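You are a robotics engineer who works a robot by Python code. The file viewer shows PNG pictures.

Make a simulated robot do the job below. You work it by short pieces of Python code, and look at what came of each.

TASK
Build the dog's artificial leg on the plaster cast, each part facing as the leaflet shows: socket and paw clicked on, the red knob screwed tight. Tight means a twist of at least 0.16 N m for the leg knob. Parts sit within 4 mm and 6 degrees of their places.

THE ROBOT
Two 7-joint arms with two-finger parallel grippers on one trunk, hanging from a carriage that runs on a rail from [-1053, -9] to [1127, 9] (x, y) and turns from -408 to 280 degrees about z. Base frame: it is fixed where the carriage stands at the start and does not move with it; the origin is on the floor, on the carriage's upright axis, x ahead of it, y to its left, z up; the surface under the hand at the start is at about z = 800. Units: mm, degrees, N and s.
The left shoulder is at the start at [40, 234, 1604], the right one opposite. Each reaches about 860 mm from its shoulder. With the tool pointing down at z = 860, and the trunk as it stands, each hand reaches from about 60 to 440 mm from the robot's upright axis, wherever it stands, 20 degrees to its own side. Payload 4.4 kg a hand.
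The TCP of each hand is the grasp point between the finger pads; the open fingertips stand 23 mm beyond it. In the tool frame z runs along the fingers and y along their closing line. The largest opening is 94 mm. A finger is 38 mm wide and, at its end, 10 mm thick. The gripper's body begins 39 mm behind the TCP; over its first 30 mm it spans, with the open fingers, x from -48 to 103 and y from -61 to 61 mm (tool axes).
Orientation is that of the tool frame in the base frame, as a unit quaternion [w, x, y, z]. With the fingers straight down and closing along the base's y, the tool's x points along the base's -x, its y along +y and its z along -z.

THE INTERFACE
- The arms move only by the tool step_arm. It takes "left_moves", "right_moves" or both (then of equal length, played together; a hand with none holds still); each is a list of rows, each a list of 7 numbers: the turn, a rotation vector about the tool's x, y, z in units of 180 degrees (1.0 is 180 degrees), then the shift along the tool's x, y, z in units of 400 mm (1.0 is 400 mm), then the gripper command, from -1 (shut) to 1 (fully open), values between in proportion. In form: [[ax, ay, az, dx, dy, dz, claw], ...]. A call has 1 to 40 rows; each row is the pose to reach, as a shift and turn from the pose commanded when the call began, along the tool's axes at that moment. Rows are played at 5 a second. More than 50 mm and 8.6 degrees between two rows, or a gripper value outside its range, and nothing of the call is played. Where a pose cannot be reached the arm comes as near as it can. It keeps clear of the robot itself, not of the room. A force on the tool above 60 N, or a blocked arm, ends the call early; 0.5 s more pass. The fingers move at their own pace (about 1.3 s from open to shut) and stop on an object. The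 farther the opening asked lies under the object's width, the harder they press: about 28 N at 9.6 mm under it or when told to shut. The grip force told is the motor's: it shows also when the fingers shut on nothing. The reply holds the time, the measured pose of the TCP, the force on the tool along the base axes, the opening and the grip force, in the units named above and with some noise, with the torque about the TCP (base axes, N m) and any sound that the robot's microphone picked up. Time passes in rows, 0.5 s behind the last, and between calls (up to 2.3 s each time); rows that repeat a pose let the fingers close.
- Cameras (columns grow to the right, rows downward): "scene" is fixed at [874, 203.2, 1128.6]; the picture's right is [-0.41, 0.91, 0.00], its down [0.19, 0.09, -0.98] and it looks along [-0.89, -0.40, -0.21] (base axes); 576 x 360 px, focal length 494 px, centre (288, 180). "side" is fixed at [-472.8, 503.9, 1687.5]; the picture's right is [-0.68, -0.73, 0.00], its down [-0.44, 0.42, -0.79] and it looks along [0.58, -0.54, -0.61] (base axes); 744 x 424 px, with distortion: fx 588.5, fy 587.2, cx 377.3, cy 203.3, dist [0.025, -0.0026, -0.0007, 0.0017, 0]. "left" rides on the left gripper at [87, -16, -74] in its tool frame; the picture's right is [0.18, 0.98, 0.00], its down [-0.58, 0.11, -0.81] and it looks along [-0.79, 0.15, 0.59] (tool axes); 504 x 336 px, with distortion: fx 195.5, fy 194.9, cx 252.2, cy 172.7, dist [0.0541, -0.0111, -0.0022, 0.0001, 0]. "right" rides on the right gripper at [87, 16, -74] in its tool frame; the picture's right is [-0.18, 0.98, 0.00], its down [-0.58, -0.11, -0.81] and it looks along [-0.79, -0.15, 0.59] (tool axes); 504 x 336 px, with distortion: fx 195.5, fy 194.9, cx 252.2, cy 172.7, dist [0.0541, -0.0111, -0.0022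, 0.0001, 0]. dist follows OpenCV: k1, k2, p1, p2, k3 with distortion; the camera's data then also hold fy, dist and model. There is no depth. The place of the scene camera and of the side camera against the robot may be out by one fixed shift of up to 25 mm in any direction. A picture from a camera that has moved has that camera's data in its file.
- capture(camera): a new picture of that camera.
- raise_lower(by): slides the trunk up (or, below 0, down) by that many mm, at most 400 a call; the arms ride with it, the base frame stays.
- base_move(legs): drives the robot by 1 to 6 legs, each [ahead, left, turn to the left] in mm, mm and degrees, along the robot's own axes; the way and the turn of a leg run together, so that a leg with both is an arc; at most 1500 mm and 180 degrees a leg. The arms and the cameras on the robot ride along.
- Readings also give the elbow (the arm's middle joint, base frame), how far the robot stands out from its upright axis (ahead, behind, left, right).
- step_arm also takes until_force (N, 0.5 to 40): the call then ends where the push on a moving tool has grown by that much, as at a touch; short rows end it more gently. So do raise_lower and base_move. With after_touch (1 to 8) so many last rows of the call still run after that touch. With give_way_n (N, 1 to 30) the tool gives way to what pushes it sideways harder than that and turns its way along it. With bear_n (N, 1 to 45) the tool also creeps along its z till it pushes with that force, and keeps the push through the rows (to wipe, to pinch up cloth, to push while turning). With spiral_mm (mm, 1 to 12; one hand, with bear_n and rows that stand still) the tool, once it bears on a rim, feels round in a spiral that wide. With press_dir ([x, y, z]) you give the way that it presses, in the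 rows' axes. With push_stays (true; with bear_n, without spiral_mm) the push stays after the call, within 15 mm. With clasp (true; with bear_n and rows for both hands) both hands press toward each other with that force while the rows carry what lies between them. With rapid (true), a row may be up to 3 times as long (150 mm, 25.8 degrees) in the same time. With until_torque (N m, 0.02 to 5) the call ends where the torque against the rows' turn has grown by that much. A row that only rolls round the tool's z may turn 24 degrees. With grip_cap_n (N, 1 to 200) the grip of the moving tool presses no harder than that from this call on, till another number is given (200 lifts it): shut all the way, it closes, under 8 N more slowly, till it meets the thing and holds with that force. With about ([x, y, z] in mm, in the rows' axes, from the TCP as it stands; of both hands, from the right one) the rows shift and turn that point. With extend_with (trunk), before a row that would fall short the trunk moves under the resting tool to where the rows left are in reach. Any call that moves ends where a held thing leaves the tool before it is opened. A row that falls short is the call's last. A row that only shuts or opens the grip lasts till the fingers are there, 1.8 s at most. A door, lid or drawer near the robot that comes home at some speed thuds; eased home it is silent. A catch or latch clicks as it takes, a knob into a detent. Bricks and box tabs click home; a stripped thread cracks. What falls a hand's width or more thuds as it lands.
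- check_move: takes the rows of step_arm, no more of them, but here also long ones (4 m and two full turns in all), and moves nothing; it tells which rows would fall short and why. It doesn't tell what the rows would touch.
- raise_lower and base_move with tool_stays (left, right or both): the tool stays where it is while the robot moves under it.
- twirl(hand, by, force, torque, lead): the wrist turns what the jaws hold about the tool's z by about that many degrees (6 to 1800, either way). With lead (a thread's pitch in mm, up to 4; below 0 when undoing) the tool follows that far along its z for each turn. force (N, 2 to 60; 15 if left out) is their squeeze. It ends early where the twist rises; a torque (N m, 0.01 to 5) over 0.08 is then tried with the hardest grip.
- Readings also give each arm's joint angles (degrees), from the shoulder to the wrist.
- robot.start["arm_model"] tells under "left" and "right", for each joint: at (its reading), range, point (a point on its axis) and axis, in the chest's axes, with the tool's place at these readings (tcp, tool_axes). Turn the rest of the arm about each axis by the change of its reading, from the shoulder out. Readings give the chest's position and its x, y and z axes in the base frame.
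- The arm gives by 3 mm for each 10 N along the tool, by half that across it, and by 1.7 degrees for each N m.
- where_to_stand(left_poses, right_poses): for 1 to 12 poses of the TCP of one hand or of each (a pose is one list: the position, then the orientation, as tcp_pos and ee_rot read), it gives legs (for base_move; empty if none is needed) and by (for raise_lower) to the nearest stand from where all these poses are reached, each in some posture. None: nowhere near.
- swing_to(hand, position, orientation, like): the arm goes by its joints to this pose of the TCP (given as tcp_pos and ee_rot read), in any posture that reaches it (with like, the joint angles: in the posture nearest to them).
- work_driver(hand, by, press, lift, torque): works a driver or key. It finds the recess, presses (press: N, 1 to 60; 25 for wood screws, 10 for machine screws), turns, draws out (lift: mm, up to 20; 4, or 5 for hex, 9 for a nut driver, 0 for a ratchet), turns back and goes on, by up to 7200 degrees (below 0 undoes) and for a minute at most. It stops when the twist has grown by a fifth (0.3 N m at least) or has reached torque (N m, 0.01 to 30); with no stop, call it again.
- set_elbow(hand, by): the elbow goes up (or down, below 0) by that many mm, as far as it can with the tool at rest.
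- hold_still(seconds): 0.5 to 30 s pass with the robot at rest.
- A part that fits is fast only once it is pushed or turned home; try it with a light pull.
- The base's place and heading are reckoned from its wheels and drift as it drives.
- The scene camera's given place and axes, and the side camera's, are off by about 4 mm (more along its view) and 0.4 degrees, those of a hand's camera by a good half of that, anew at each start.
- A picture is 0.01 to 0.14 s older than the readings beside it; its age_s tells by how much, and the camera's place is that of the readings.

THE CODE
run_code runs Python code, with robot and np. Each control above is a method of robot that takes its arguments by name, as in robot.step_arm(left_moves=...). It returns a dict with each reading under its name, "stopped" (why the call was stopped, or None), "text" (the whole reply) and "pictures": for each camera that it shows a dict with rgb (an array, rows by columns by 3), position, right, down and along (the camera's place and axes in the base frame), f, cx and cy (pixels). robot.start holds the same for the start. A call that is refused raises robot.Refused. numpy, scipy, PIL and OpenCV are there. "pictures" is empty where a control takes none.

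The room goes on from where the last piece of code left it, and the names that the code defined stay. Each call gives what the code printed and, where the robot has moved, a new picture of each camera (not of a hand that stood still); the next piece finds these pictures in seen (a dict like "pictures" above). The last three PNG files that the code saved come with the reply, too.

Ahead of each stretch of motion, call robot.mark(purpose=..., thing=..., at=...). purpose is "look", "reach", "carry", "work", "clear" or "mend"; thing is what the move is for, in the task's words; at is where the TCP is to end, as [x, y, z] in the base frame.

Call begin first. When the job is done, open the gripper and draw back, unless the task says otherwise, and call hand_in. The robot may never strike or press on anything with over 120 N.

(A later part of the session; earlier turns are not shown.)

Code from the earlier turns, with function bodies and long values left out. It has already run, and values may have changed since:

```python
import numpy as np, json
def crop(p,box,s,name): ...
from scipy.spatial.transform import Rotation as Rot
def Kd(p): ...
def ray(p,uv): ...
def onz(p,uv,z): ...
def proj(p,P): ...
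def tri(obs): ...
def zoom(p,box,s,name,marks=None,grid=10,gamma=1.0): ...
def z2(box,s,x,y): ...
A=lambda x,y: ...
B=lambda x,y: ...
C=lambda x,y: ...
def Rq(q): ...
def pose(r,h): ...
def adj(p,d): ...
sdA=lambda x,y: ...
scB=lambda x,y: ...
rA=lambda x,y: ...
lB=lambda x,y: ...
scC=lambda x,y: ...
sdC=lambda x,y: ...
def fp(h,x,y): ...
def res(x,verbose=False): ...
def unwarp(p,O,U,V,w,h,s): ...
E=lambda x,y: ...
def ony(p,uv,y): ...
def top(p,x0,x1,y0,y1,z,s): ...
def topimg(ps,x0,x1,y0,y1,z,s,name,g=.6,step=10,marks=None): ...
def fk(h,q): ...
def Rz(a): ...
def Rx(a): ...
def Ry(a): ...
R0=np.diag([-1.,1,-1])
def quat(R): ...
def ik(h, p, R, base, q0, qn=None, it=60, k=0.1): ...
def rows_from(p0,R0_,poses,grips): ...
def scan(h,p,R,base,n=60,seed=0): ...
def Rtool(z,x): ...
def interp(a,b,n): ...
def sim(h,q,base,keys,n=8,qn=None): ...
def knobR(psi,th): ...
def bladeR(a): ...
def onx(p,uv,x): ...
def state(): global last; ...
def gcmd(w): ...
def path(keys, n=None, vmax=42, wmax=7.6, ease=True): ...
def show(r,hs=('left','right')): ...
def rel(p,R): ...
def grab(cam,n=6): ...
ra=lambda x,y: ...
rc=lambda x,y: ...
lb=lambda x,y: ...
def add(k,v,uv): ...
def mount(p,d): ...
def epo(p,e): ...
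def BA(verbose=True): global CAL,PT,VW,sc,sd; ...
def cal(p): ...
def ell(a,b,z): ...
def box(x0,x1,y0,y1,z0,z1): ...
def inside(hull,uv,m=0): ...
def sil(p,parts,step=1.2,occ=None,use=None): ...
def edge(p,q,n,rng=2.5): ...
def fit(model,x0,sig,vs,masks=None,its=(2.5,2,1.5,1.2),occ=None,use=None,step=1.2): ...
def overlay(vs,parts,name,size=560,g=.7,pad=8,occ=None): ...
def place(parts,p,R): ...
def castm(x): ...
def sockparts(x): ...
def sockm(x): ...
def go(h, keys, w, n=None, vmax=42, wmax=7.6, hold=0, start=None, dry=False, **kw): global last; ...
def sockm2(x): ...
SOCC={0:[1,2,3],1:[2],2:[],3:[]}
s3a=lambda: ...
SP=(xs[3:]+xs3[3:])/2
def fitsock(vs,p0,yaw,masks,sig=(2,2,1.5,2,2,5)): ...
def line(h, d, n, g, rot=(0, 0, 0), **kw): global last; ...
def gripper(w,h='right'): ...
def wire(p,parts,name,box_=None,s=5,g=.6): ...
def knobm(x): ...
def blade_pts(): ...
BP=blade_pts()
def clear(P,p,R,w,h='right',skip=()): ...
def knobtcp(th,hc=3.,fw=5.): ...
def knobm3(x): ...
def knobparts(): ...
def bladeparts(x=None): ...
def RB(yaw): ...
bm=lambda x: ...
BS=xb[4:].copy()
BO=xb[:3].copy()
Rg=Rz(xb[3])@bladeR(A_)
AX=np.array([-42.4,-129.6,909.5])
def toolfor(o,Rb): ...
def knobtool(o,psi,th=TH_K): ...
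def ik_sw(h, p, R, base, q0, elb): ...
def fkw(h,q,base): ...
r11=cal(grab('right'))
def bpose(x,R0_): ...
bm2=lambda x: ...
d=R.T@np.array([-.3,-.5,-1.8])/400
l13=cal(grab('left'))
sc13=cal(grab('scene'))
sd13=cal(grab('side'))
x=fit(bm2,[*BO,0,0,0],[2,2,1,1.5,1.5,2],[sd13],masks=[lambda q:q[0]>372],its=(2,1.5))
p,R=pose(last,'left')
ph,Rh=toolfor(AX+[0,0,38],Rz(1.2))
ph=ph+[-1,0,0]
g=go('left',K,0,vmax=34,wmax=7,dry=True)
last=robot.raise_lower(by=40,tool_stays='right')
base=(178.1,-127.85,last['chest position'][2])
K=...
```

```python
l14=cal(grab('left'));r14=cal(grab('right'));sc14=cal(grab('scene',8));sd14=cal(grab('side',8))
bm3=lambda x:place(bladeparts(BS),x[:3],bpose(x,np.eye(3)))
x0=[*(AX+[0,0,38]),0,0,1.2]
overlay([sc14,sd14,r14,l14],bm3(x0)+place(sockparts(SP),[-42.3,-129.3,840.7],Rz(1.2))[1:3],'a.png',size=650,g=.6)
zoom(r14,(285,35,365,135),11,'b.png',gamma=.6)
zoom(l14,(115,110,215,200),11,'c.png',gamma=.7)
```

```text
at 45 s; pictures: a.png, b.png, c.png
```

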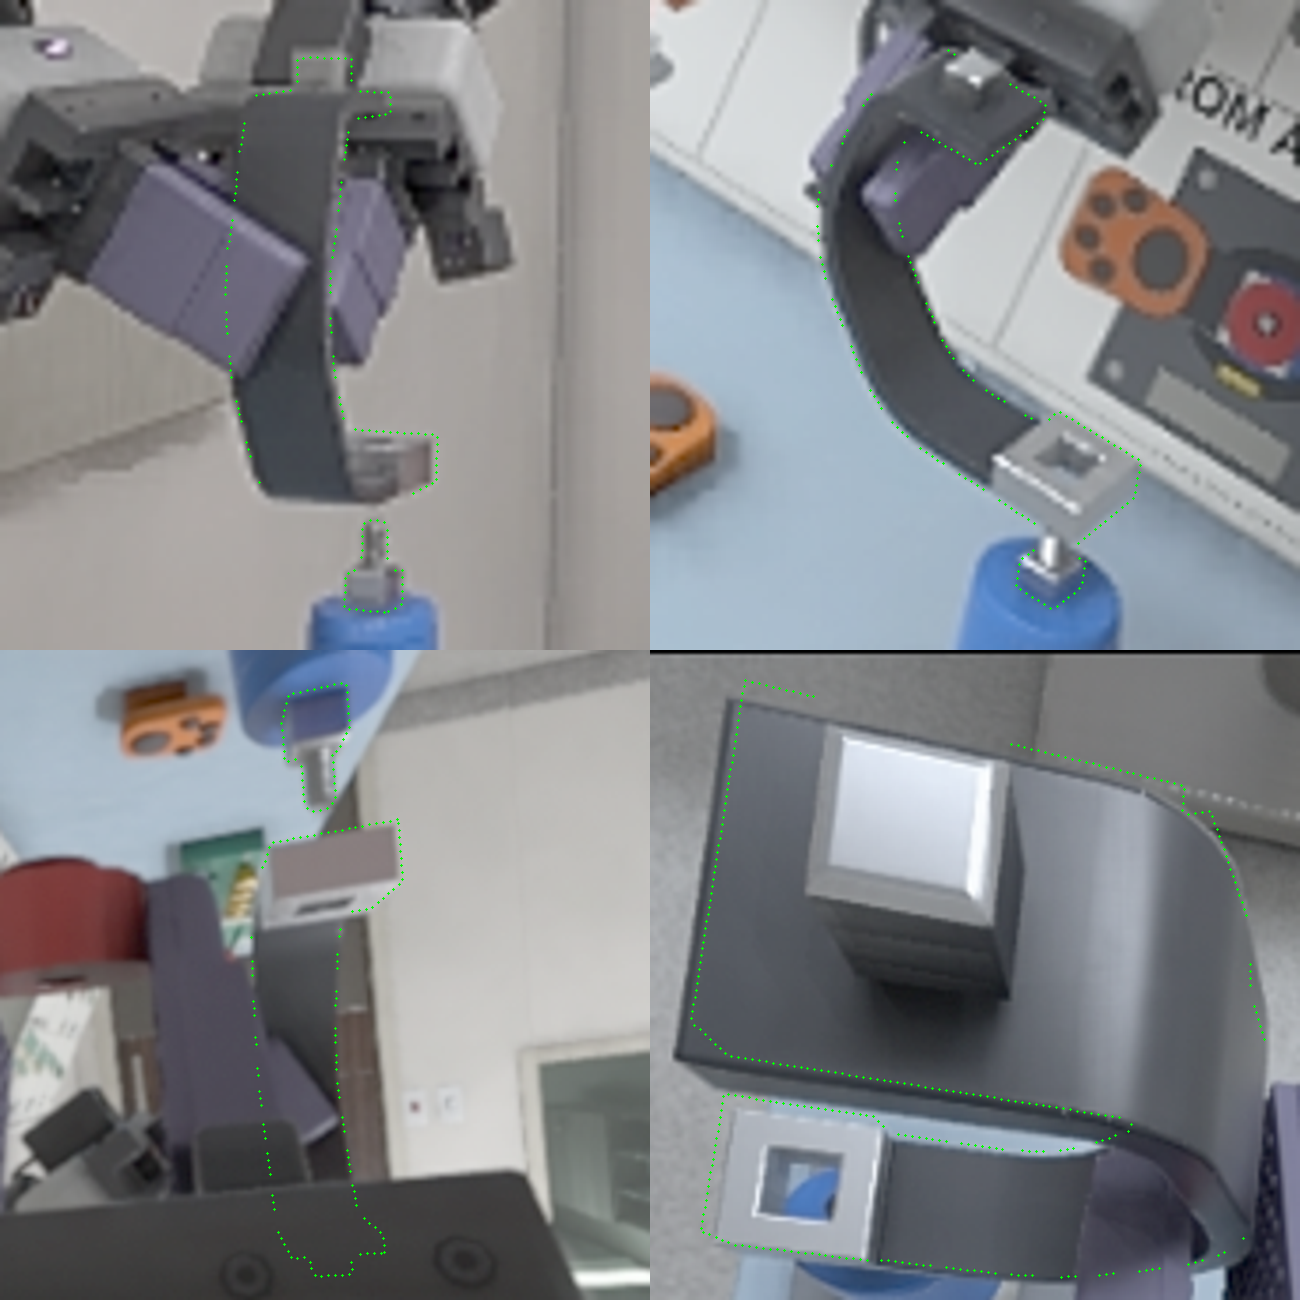

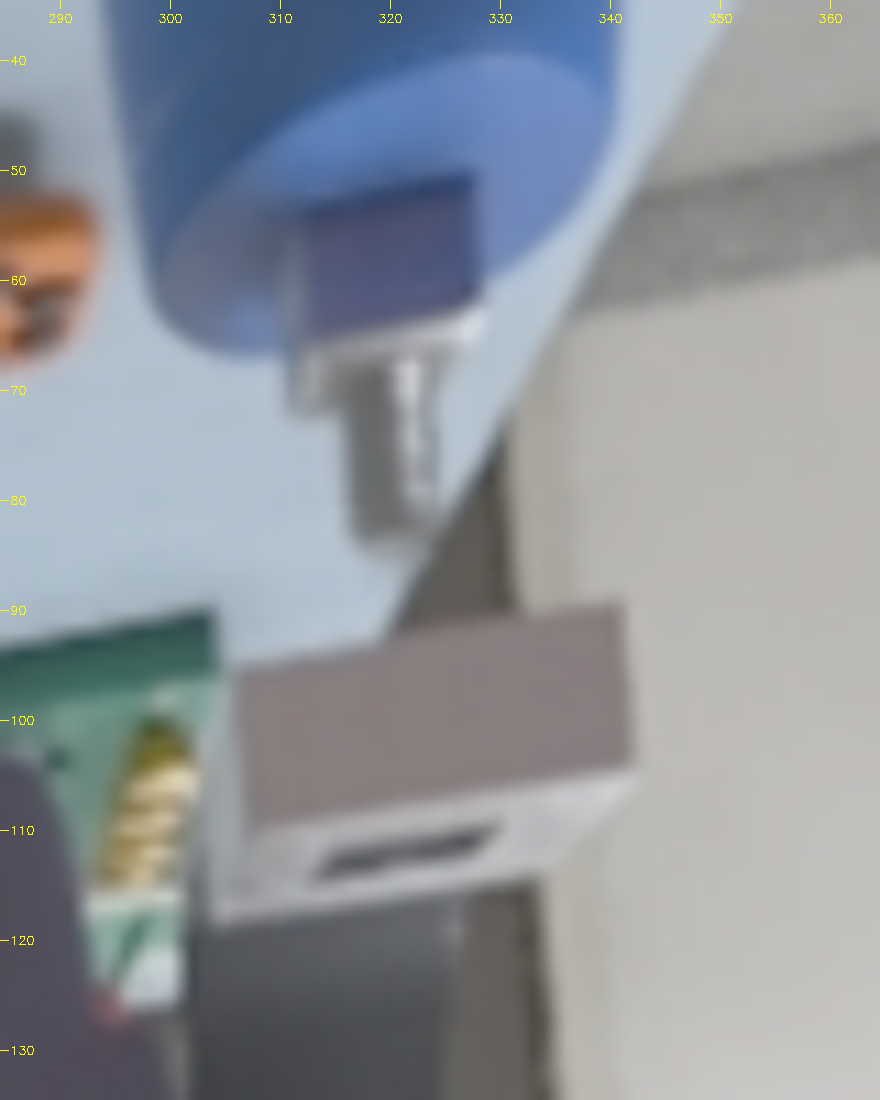

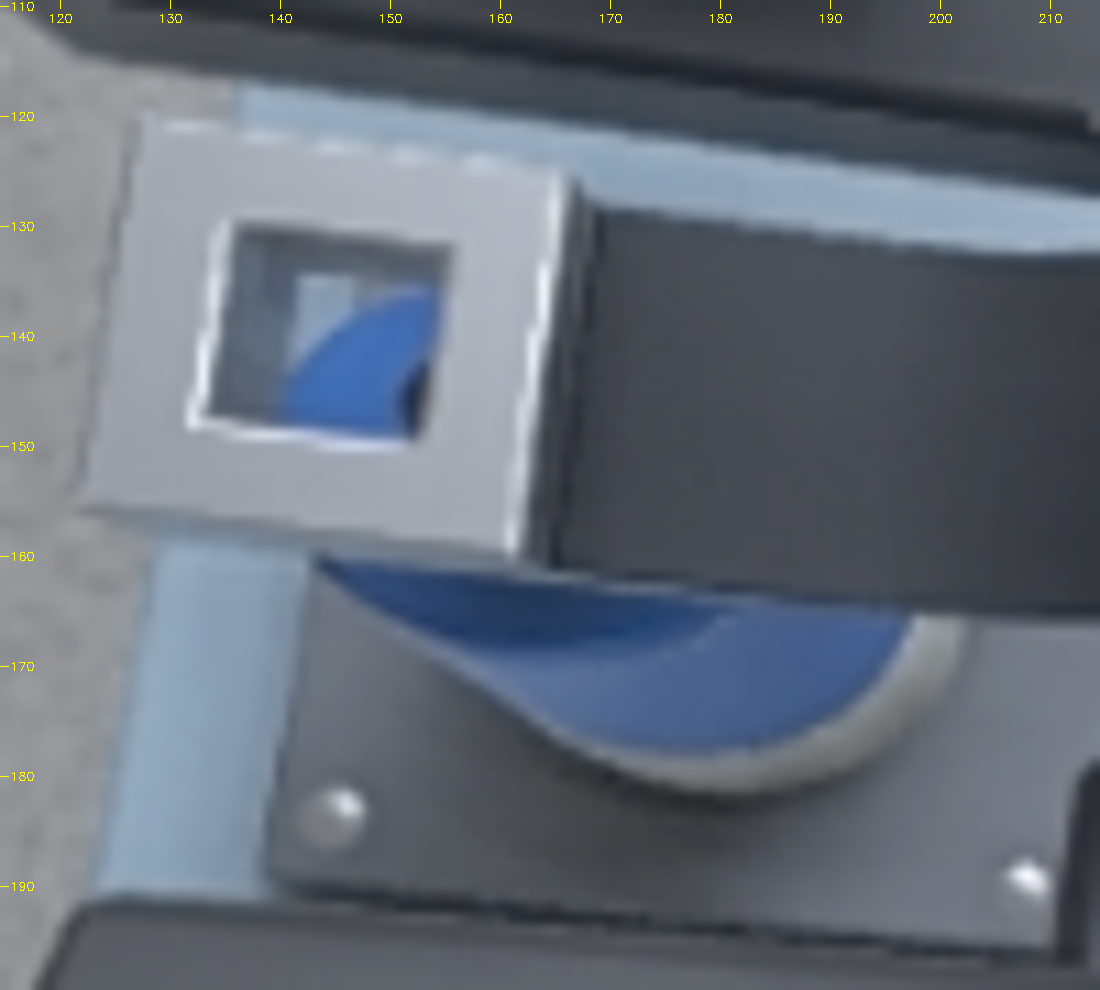

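```python
SK=np.array([-42.3,-129.4,840.7]);SKY=1.2
def regcam(p,mask=None,parts=None,sig=(1.2,1.2,1.2),occ=SOCC):
    parts=parts or place(sockparts(SP),SK,Rz(SKY))
    d=fit(lambda x:[v+x for v in parts],[0,0,0],sig,[p],masks=[mask],its=(2.5,1.5,1.2),occ=occ)
    return adj(p,np.r_[-d,0,0,0])
rr=regcam(r14,lambda q:q[1]<80);ss=regcam(sc14,lambda q:165<q[1]<205);dd=regcam(sd14,lambda q:q[1]>288)
lc=lambda x,y:z2((115,110),11,x,y)
print('screws',onz(l14,lc(1025,884),812.4)-PT['screwBL'],onz(l14,lc(333,815),812.4)-PT['screwBR'])
ll=regcam(l14,lambda q:q[1]>165 and q[0]<190)
mk=[lambda q:q[1]>135 or (q[1]>104 and q[0]>305 and q[1]<118 and False),lambda q:q[1]>243,lambda q:q[1]<135 and q[0]>303]
x1=fit(bm3,x0,[3,3,2,1.5,1.5,2],[ss,dd,rr],masks=mk,its=(2.5,1.5,1.2))
x2=fit(bm3,x1,[3,3,2,1.5,1.5,2],[ll],masks=[lambda q:(q[0]<215 or q[1]<112)],its=(6,4,2.5,1.5,1.2))
x3=fit(bm3,x1,[3,3,2,1.5,1.5,2],[ss,dd,rr,ll],masks=mk+[lambda q:(q[0]<215 and q[1]>118)],its=(2.5,1.5,1.2))
overlay([ss,dd,rr,ll],bm3(x3)+place(sockparts(SP),SK,Rz(SKY))[1:3],'a.png',size=650,g=.6)
hc=[lc(230,221),lc(457,246),lc(423,446),lc(199,425)]
H=np.array([onz(ll,u,x3[2]+14.5) for u in hc]);print(H,H.mean(0),[np.degrees(np.arctan2(*(H[(i+1)%4]-H[i])[1::-1])) for i in range(4)])
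```

```text
fit [0.95 0.61 0.62] n,med [(202, 0.24)]
fit [-0.83 -0.29  0.  ] n,med [(100, 0.23)]
fit [-0.29  0.35  0.95] n,med [(152, 0.14)]
screws [ 1.73  0.02 -0.11] [ 1.22 -0.1   0.15]
fit [ 0.87 -1.1  -0.2 ] n,med [(35, 0.15)]
fit [ -41.11 -130.18  947.33    0.77   -1.07    1.47] n,med [(37, 0.23), (88, 0.16), (73, 0.14)]
fit [ -39.82 -130.46  947.98    0.81   -1.69    1.41] n,med [(460, 0.13)]
fit [ -40.22 -130.29  947.16    0.86   -1.76    1.62] n,med [(37, 0.15), (89, 0.22), (74, 0.32), (220, 0.18)]
[[ -49.04 -123.3   961.66]
 [ -33.65 -122.44  961.66]
 [ -33.59 -137.93  961.66]
 [ -48.57 -138.75  961.66]] [ -41.21 -130.61  961.66] [np.float64(3.2072271538740433), np.float64(-89.79238991447116), np.float64(-176.87718087854736), np.float64(91.73232798989068)]
at 45 s; pictures: a.png
```

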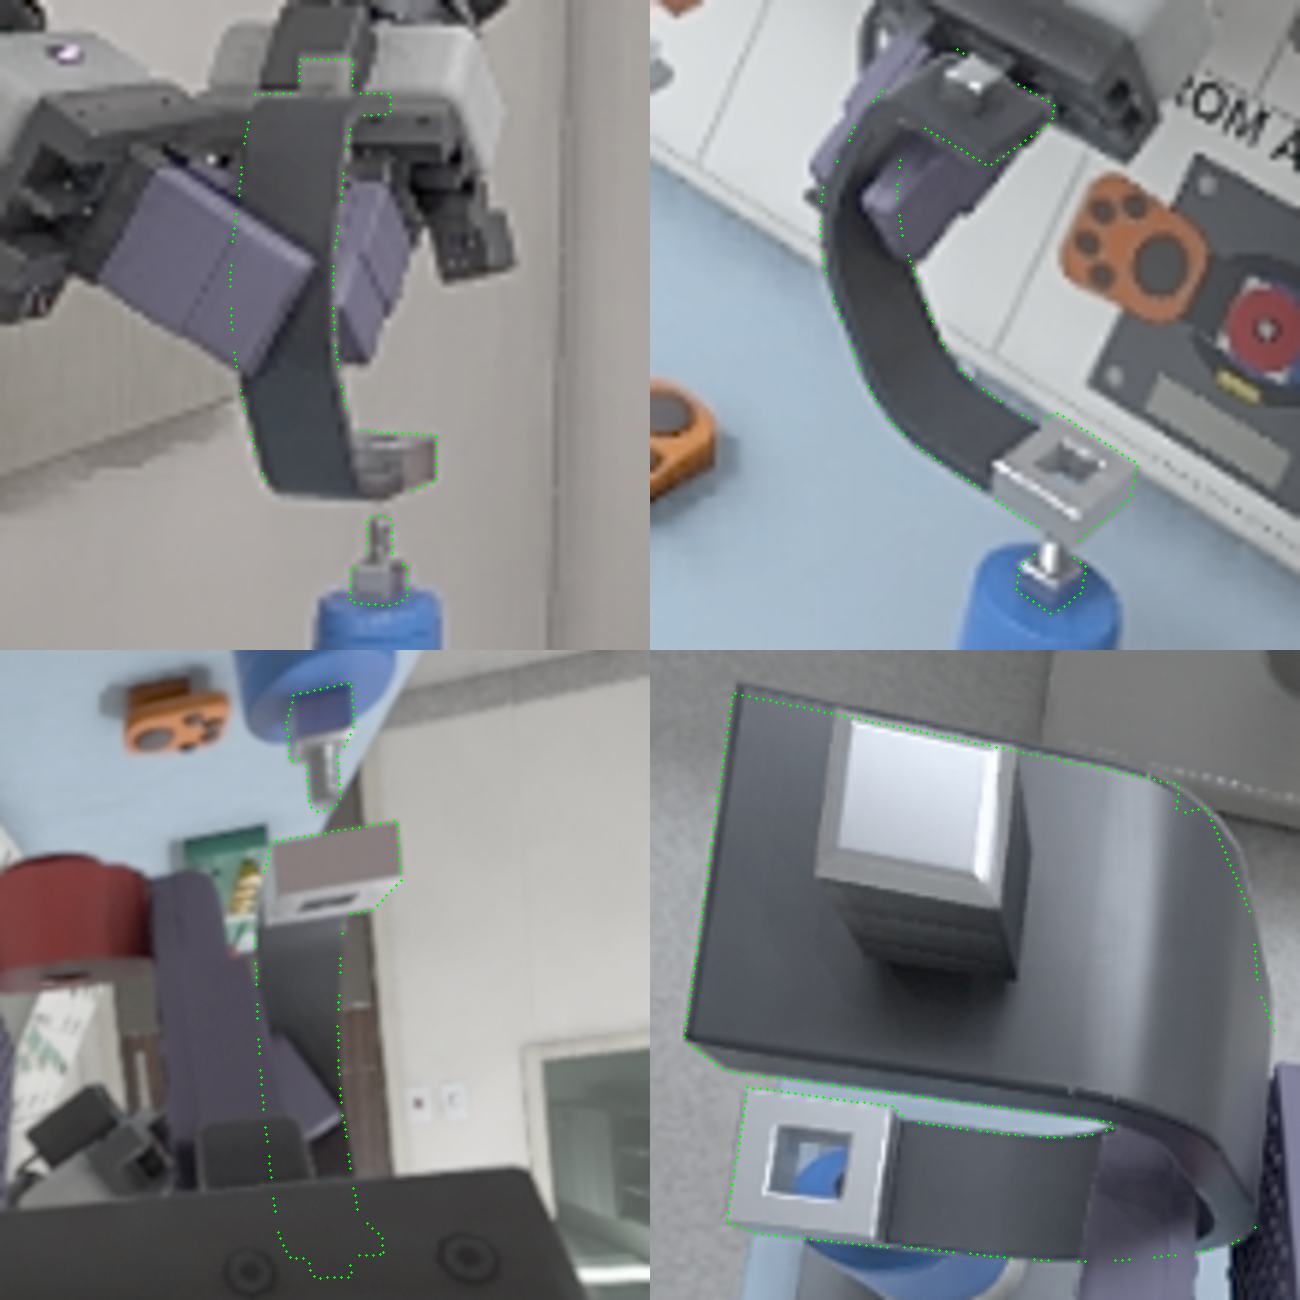

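```python
def about(h,piv,steps,g,**kw):
    # steps: list of (shift, rotvec deg) in base axes, of the point piv
    global last
    p,R=pose(last,h);poses=[]
    for d,rv in steps:
        Q=Rot.from_rotvec(np.radians(rv)).as_matrix();poses.append((np.array(piv)+d+Q@(p-piv),Q@R))
    last=robot.step_arm(**{h+'_moves':rows_from(p,R,poses,[g]*len(poses))},**kw);show(last,(h,));return last
piv=np.array([-40.8,-130.3,947.3]);rv=np.array([-.8,1.3,-.7]);d=np.array([-1.5,.9,0])
robot.mark(purpose='carry',thing='blade',at=[41,-145,981])
about('left',piv,[(d*min(1,t*2.5)+[0,0,-23.5*t],rv*min(1,t*2.5)) for t in np.arange(1,7)/6],-1,until_force=5)
def lookblade(z):
    l=cal(grab('left'));r_=cal(grab('right'));s=cal(grab('scene',8));d_=cal(grab('side',8))
    rr=regcam(r_,lambda q:q[1]<46);ss=regcam(s,lambda q:178<q[1]<205);dd=regcam(d_,lambda q:q[1]>298)
    x=fit(bm3,[*SK[:2],z,0,0,1],[3,3,2,1.5,1.5,2],[ss,dd,rr],masks=[lambda q:q[1]>147,lambda q:q[1]>254,lambda q:q[1]<120 and q[0]>303],its=(2.5,1.5,1.2))
    overlay([ss,dd,rr,l],bm3(x)+place(sockparts(SP),SK,Rz(SKY))[1:3],'a.png',size=650,g=.6)
    zoom(l,(115,110,215,200),11,'c.png',gamma=.7,marks=proj(l,place(sockparts(SP),SK,Rz(SKY))[1]))
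    zoom(r_,(285,25,365,115),11,'b.png',gamma=.6)
    return x,l,rr
x4,l15,r15=lookblade(923.8)
```

```text
t 46.6 stopped: None
left [  39.9 -145.6  995.2] z [-0.03  0.86 -0.5 ] x [0.01 0.51 0.86] F [-0.2, -0.2, -1.1] T [0.02, -0.03, 0.01] w 11.0 28.6 
   q [-2.8, 0.0, -29.2, 73.9, 53.0, -97.5, 61.8] elb [320.8, -172.0, 1208.7]
  > left joints allow a turn about the tool's z of: [240.0, -90.0]
fit [-0.71  0.18 -1.16] n,med [(84, 0.1)]
fit [-0.82 -0.27  0.02] n,med [(58, 0.23)]
fit [ 0.12 -0.11  0.22] n,med [(109, 0.13)]
fit [ -39.49 -127.01  924.45   -0.21   -1.63    0.44] n,med [(33, 0.21), (70, 0.32), (77, 0.18)]
at 47 s; pictures: scene, left, side, a.png, c.png, b.png
```

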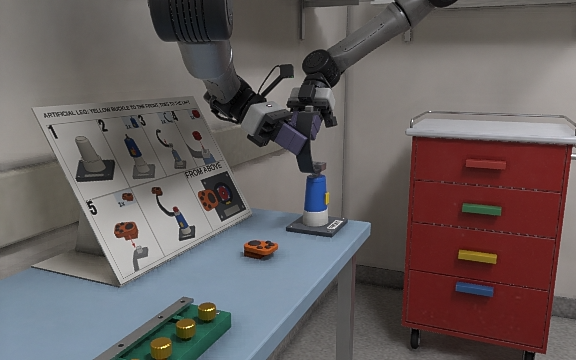

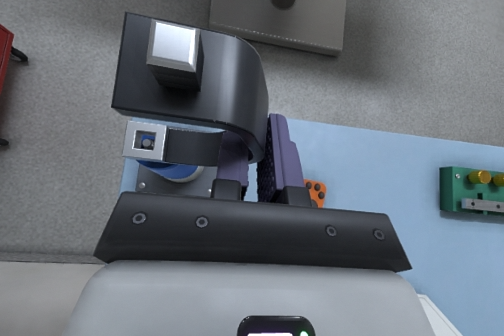

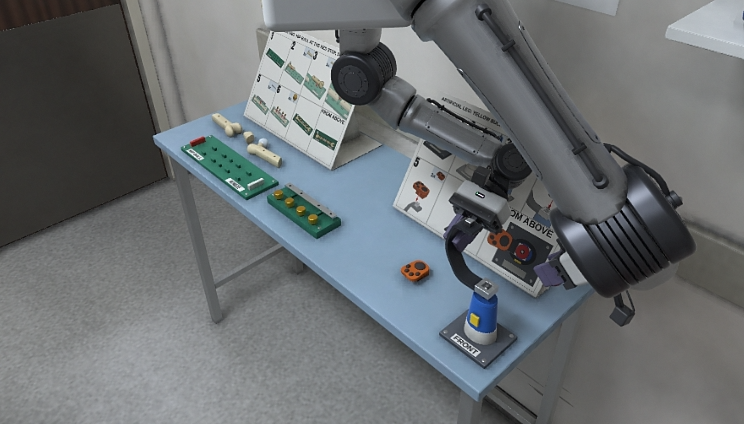

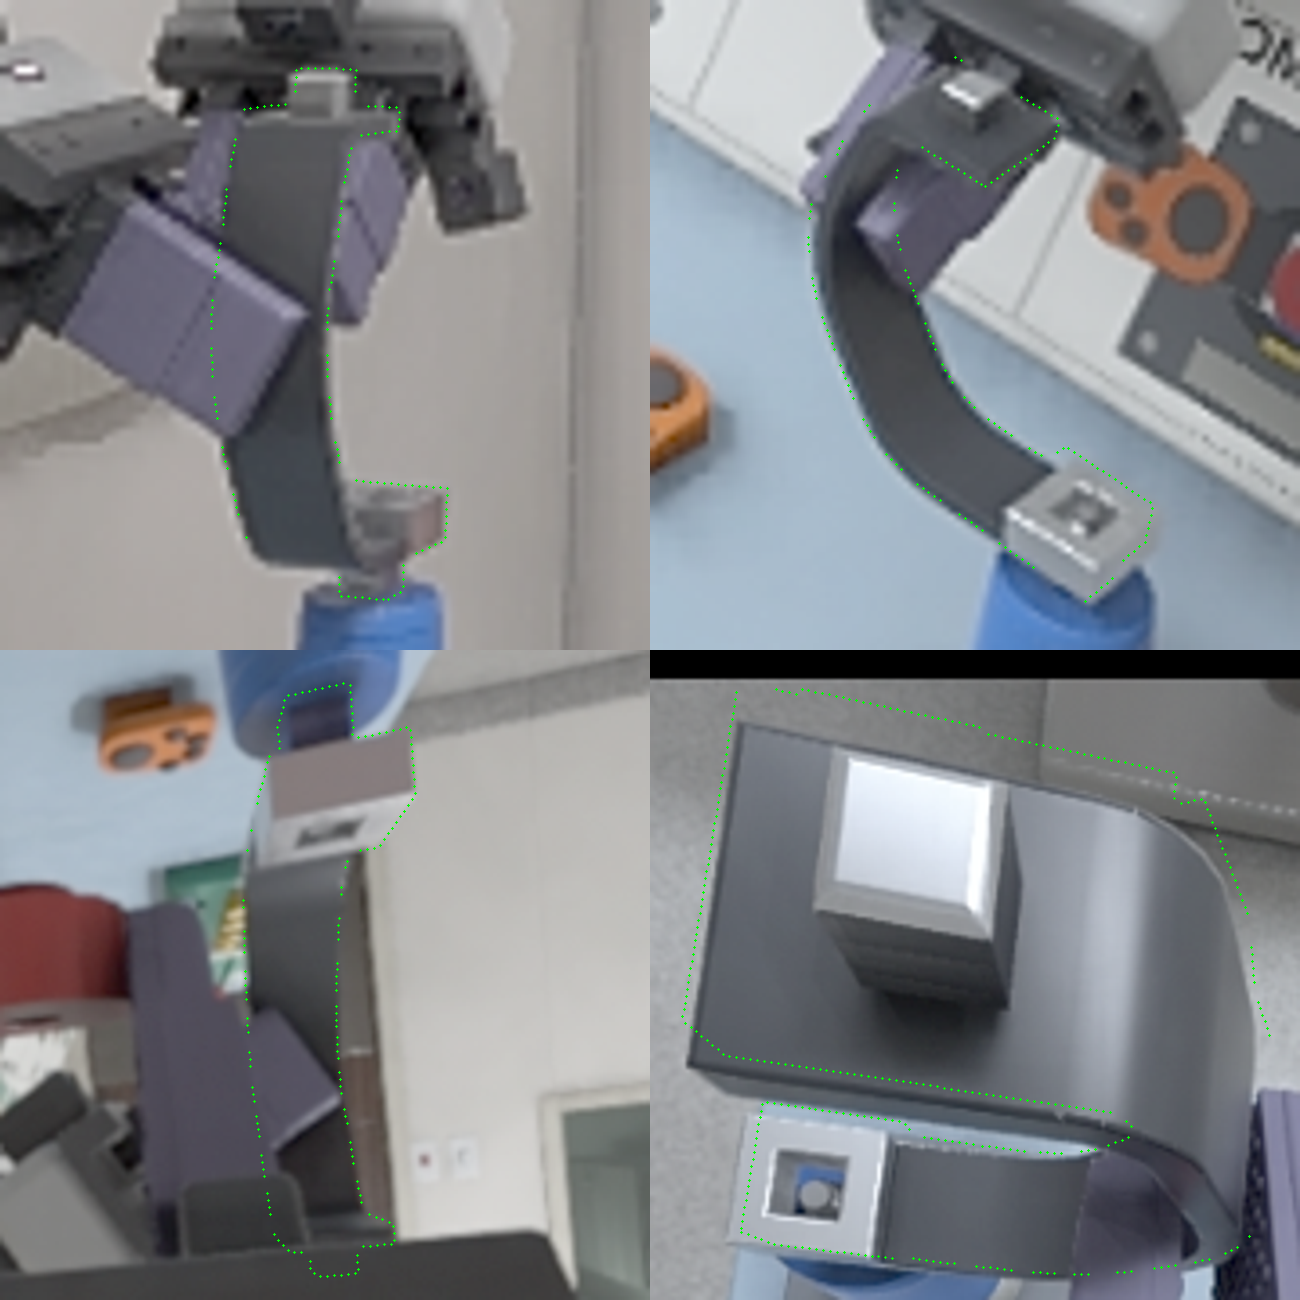

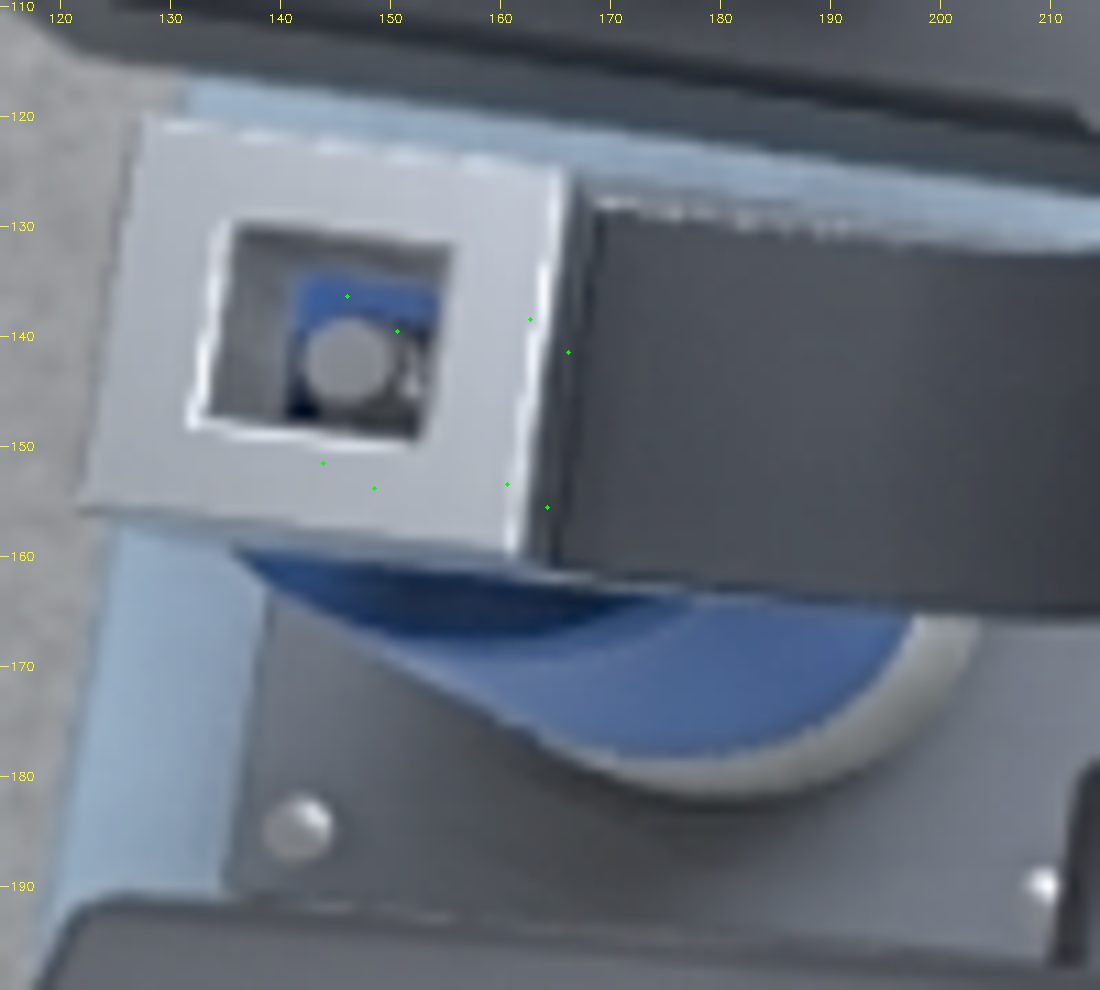

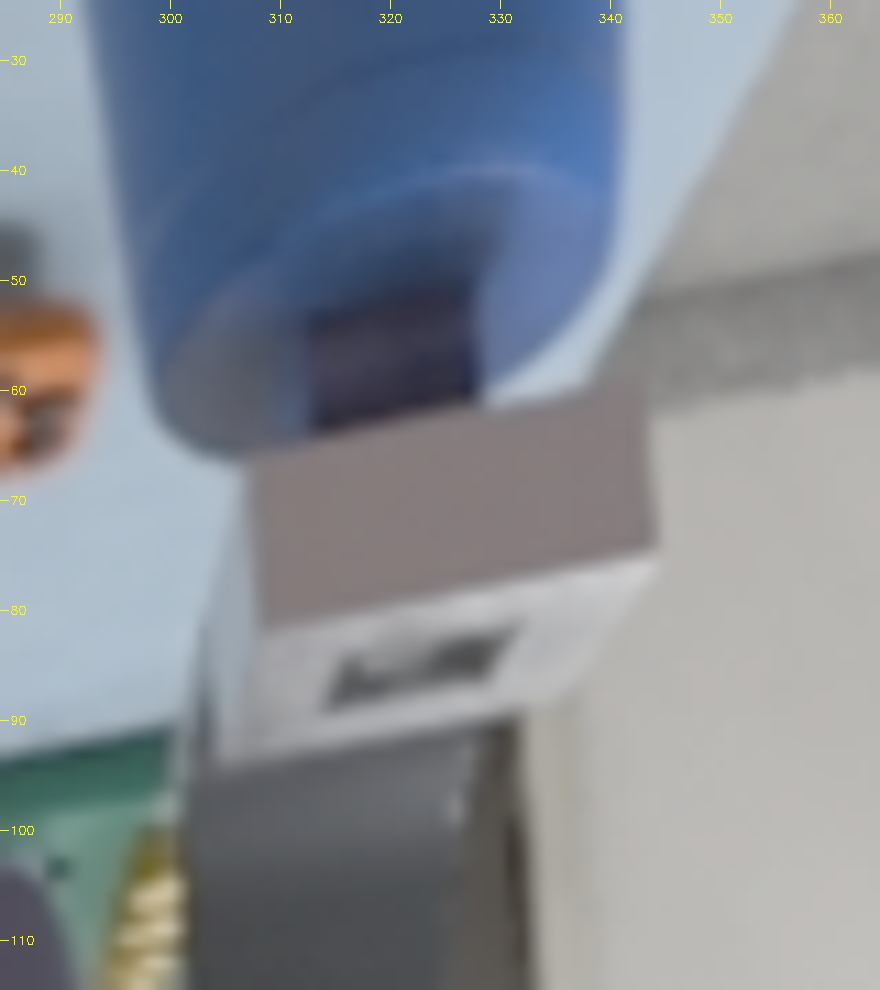

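```python
rb=lambda x,y:z2((285,25),11,x,y)
def cen(p,us,z): return np.mean([onz(p,u,z) for u in us],0)
for zt in(937.5,938.5,939.5):
    H=cen(l15,[lc(230,221),lc(457,246),lc(423,446),lc(199,425)],zt);Ho=cen(l15,[lc(143,113),lc(567,174),lc(520,558),lc(82,508)],zt)
    print(zt,'hole',H,'outer',Ho,'stud',onz(l15,lc(350,360),935.6))
for nm,u in [('a',rb(247,460)),('b',rb(645,376)),('c',rb(660,551)),('d',rb(262,631)),('boss a',rb(310,313)),('boss b',rb(476,280))]:
    print(nm,onx(r15,u,-42.3-(15 if len(nm)==1 else 7)))
X,e=tri([(l15,lc(350,360)),(r15,rb(397,655))]);print(X,e)
X,e=tri([(l15,lc(328,335)),(r15,rb(422,668))]);print(X,e)
print(np.array(l15['along']),np.array(l14['along']))
Q=Rot.from_matrix(np.stack([l15[k] for k in('right','down','along')],1)@np.stack([l14[k] for k in('right','down','along')],1).T).as_rotvec();print(np.degrees(Q))
```

```text
937.5 hole [ -43.29 -129.54  937.5 ] outer [ -42.99 -129.72  937.5 ] stud [ -42.32 -130.87  935.6 ]
938.5 hole [ -42.88 -129.75  938.5 ] outer [ -42.58 -129.93  938.5 ] stud [ -42.32 -130.87  935.6 ]
939.5 hole [ -42.47 -129.96  939.5 ] outer [ -42.17 -130.14  939.5 ] stud [ -42.32 -130.87  935.6 ]
a [ -57.3  -142.82  925.85]
b [ -57.3  -113.13  925.56]
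c [ -57.3  -112.86  938.57]
d [ -57.3  -142.74  938.99]
boss a [ -49.3  -135.63  912.21]
boss b [ -49.3  -122.7   912.36]
[ -41.79 -130.22  937.5 ] [1.0, 1.0]
[ -42.9  -128.73  939.24] [1.2, 1.2]
[ 0.12  0.11 -0.99] [ 0.15  0.12 -0.98]
[-0.53  1.33 -0.36]
at 47 s; pictures: none, as the robot has not moved
```

```python
robot.mark(purpose='carry',thing='blade',at=[40,-146.8,980])
d=np.array([.3,-1.1,0]);piv=np.array([-42.5,-128.3,924.5])
about('left',piv,[(d+[0,0,-z],np.zeros(3)) for z in(1,2.5,4,5.5,7,9,11,13,15,17,19)],-1,until_force=5)
l16=cal(grab('left',4));r16=cal(grab('right',4))
zoom(l16,(115,110,215,200),8,'c.png',gamma=.7);zoom(r16,(285,25,365,115),9,'b.png',gamma=.6)
```

```text
t 48.3 stopped: stopped in row 6 (left hand): the force on the tool changed by as much as was asked; the commanded pose now lies on the row's line, as far along as the tool got
left [  39.7 -147.8  990.7] z [-0.03  0.86 -0.51] x [0.01 0.51 0.86] F [0.2, -0.4, 0.5] T [0.03, 0.0, 0.03] w 11.0 27.8 
   q [-2.5, 0.0, -29.2, 73.0, 53.0, -97.2, 61.1] elb [318.2, -176.3, 1211.5]
  > left joints allow a turn about the tool's z of: [240.0, -90.0]
  > stopped in row 6 (left hand): the force on the tool changed by as much as was asked; the commanded pose now lies on the row's line, as far along as the tool got
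at 48 s; pictures: scene, left, side, c.png, b.png
```

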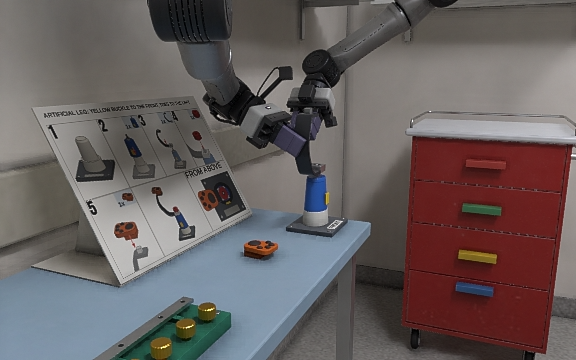

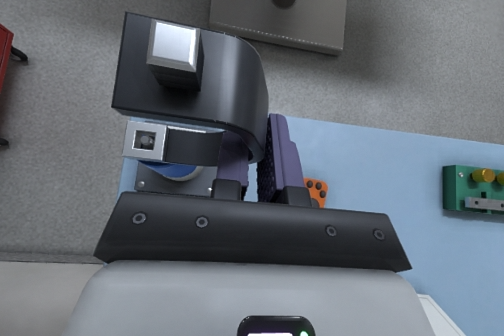

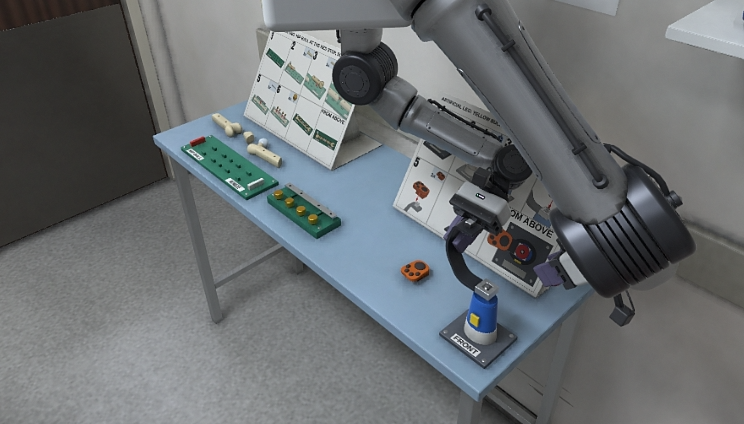

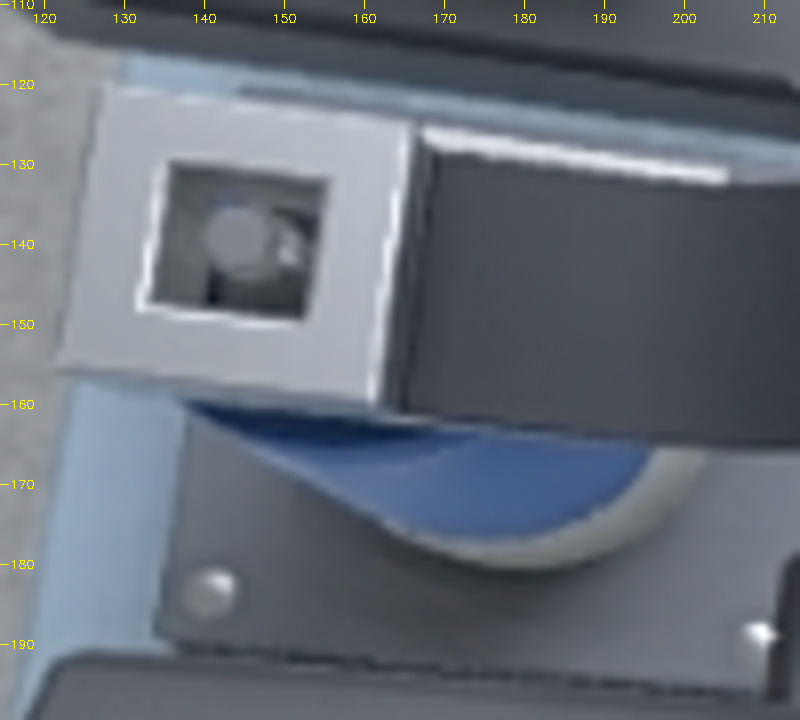

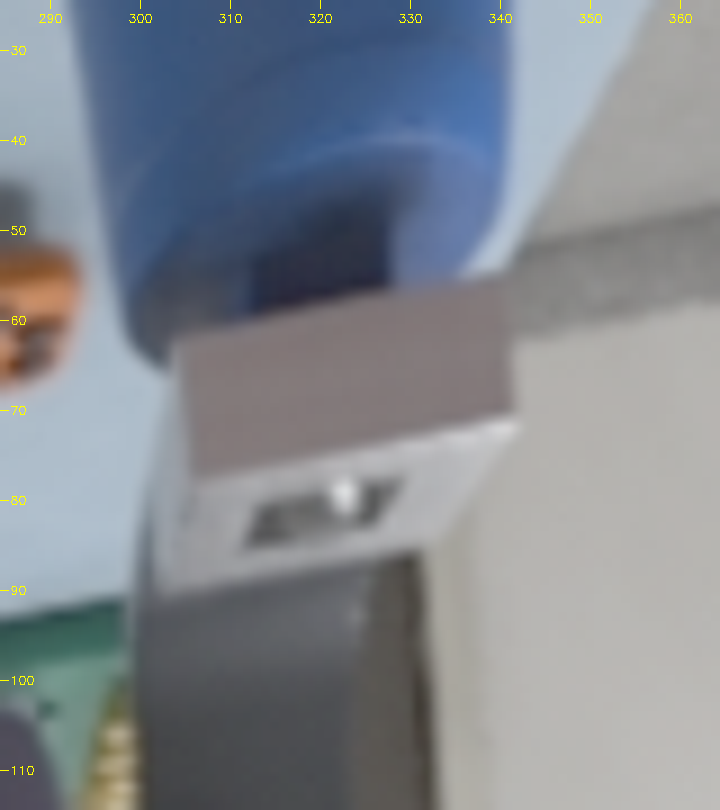

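```python
lc8=lambda x,y:z2((115,110),8,x,y);rb9=lambda x,y:z2((285,25),9,x,y)
for zt in(934,935):
    print(zt,cen(l16,[lc8(167,160),lc8(332,179),lc8(307,323),lc8(144,308)],zt),cen(l16,[lc8(104,82),lc8(412,126),lc8(378,406),lc8(59,369)],zt),'stud',onz(l16,lc8(238,238),936.3))
for nm,u in [('a',rb9(181,346)),('b',rb9(510,272)),('c',rb9(521,418)),('d',rb9(192,481)),('boss a',rb9(252,257)),('boss b',rb9(390,226))]:
    print(nm,onx(r16,u,-42.3-(15 if len(nm)==1 else 7)))
# socket yaw from its boss and buckle in earlier views
print(onz(r11,z2((290,35),15,338,490),920.5),onz(r11,z2((290,35),15,590,438),920.5),onz(r11,z2((290,35),15,330,575),920.5))
zoom(l16,(130,124,162,156),25,'c.png',gamma=.5,grid=5)
```

```text
934 [ -43.16 -130.88  934.  ] [ -42.83 -131.12  934.  ] stud [ -42.32 -130.92  936.3 ]
935 [ -42.75 -131.08  935.  ] [ -42.42 -131.32  935.  ] stud [ -42.32 -130.92  936.3 ]
a [ -57.3  -144.27  921.34]
b [ -57.3  -114.1   920.73]
c [ -57.3  -113.96  933.97]
d [ -57.3  -144.28  934.  ]
boss a [ -49.3  -135.48  910.88]
boss b [ -49.3  -122.29  910.7 ]
[ -47.82 -136.18  920.5 ] [ -48.06 -121.63  920.5 ] [ -35.11 -134.69  920.5 ]
at 48 s; pictures: c.png
```

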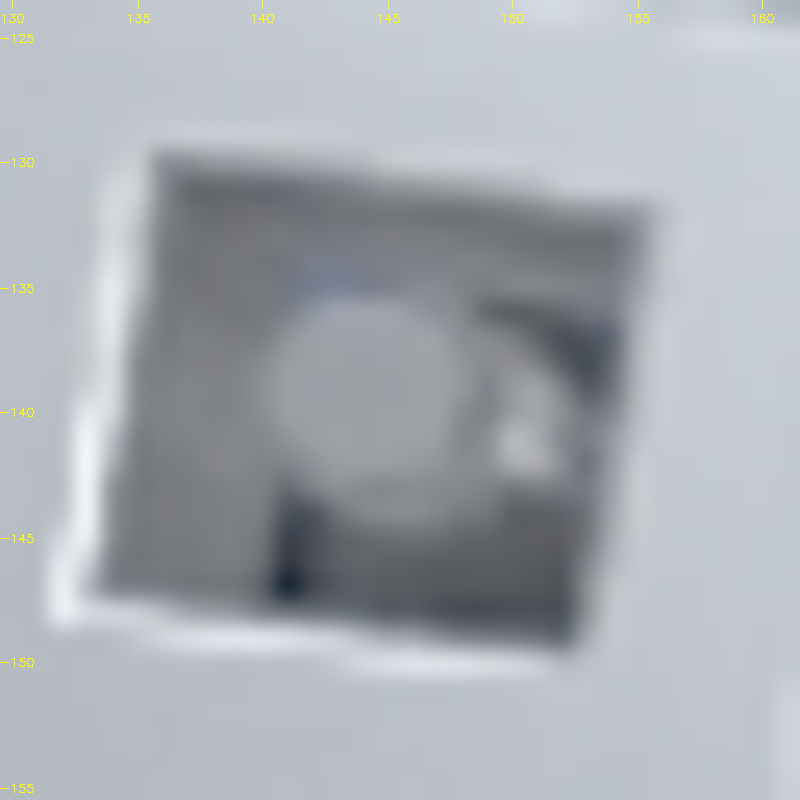

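```python
robot.mark(purpose='carry',thing='blade',at=[40.5,-147.7,980])
about('left',piv,[(np.array([min(.8,.45*(i+1)),.15,-z]),np.zeros(3)) for i,z in enumerate((0,.3,1,2,3.5,5,7,9,11,13,15))],-1,until_force=5)
l16=cal(grab('left',4));r16=cal(grab('right',4))
zoom(l16,(115,110,215,200),8,'c.png',gamma=.7);zoom(r16,(285,25,365,115),9,'b.png',gamma=.6)
```

```text
t 50.9 stopped: stopped in row 11 (left hand): the force on the tool changed by as much as was asked; the commanded pose now lies on the row's line, as far along as the tool got
left [  41.9 -146.5  980.5] z [-0.03  0.86 -0.51] x [0.02 0.51 0.86] F [0.0, 0.3, 1.5] T [0.03, 0.1, 0.04] w 11.0 27.9 
   q [-2.0, -0.2, -29.2, 70.4, 53.0, -95.9, 59.3] elb [315.7, -178.6, 1210.2]
  > left joints allow a turn about the tool's z of: [240.0, -100.0]
  > stopped in row 11 (left hand): the force on the tool changed by as much as was asked; the commanded pose now lies on the row's line, as far along as the tool got
at 51 s; pictures: scene, left, side, c.png, b.png
```

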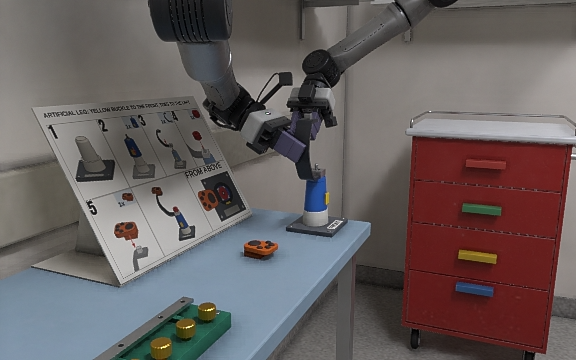

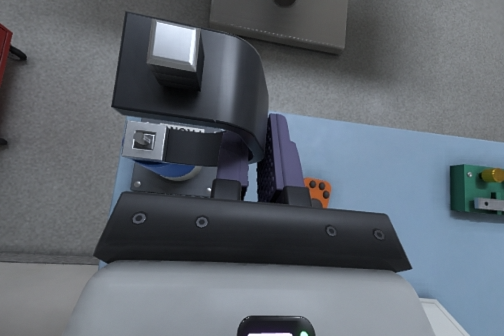

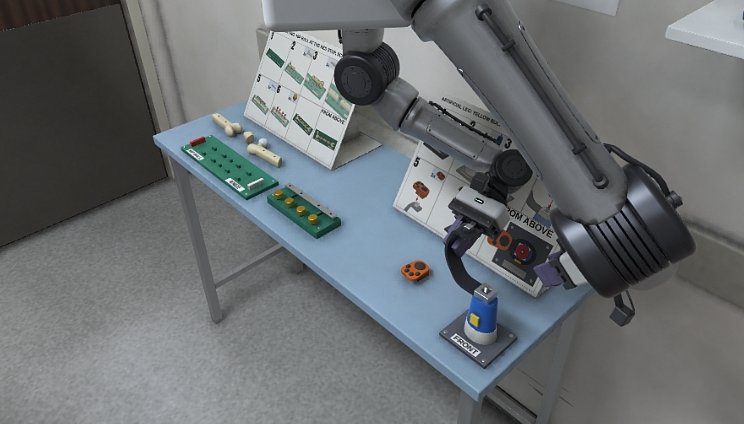

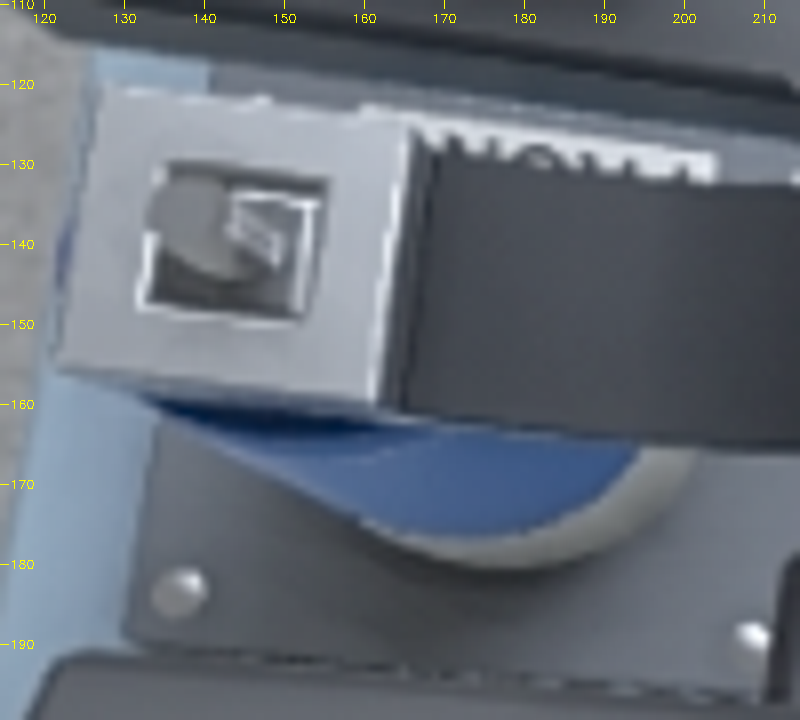

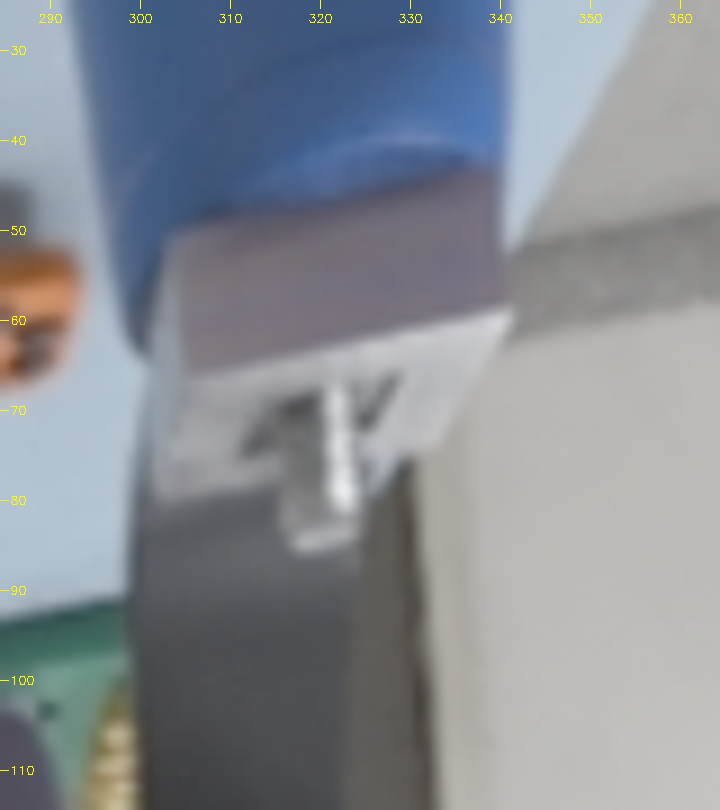

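```python
p,R=pose(last,'left')
robot.mark(purpose='clear',thing='blade',at=list(map(float,p-R[:,2]*50)))
last=robot.step_arm(left_moves=[[0,0,0,0,0,0,gcmd(30)]]);show(last,('left',))
Rp=Rz(-90-3.8)@R0
K=[(p-R[:,2]*46,R),((105,-205,1010),Rx(-10)@R),((152,-170,965),Rx(25)@Rp),((158,-138,900),Rp)]
g=go('left',K,30,vmax=30,wmax=7,dry=True)
BW=BP+[-42.3,-129.4,923.5]
print([clear(BW,*a,30 if i<8 else 70,'left') for i,a in enumerate(g)])
r17=cal(grab('right',4));sd17=cal(grab('side',4))
zoom(r17,(285,25,365,205),6,'b.png',gamma=.6)
```

```text
t 51.9 stopped: None
left [  42.1 -146.5  980.5] z [-0.02  0.86 -0.51] x [0.01 0.51 0.86] F [0.0, -0.1, 0.1] T [0.0, 0.02, -0.01] w 30.1 0.0 
   q [-2.1, -0.2, -29.3, 70.7, 52.6, -95.8, 59.7] elb [318.4, -173.6, 1207.4]
  > left joints allow a turn about the tool's z of: [240.0, -100.0]
14 every row is in reach
[(6.1, 1), (6.4, 1), (17.5, 1), (29.9, 1), (50.3, 1), (60.0, 1), (68.6, 1), (70.3, 6), (59.7, 3), (60.7, 5), (60.5, 6), (61.1, 6), (61.5, 6), (61.9, 6)]
at 52 s; pictures: scene, left, side, b.png
```

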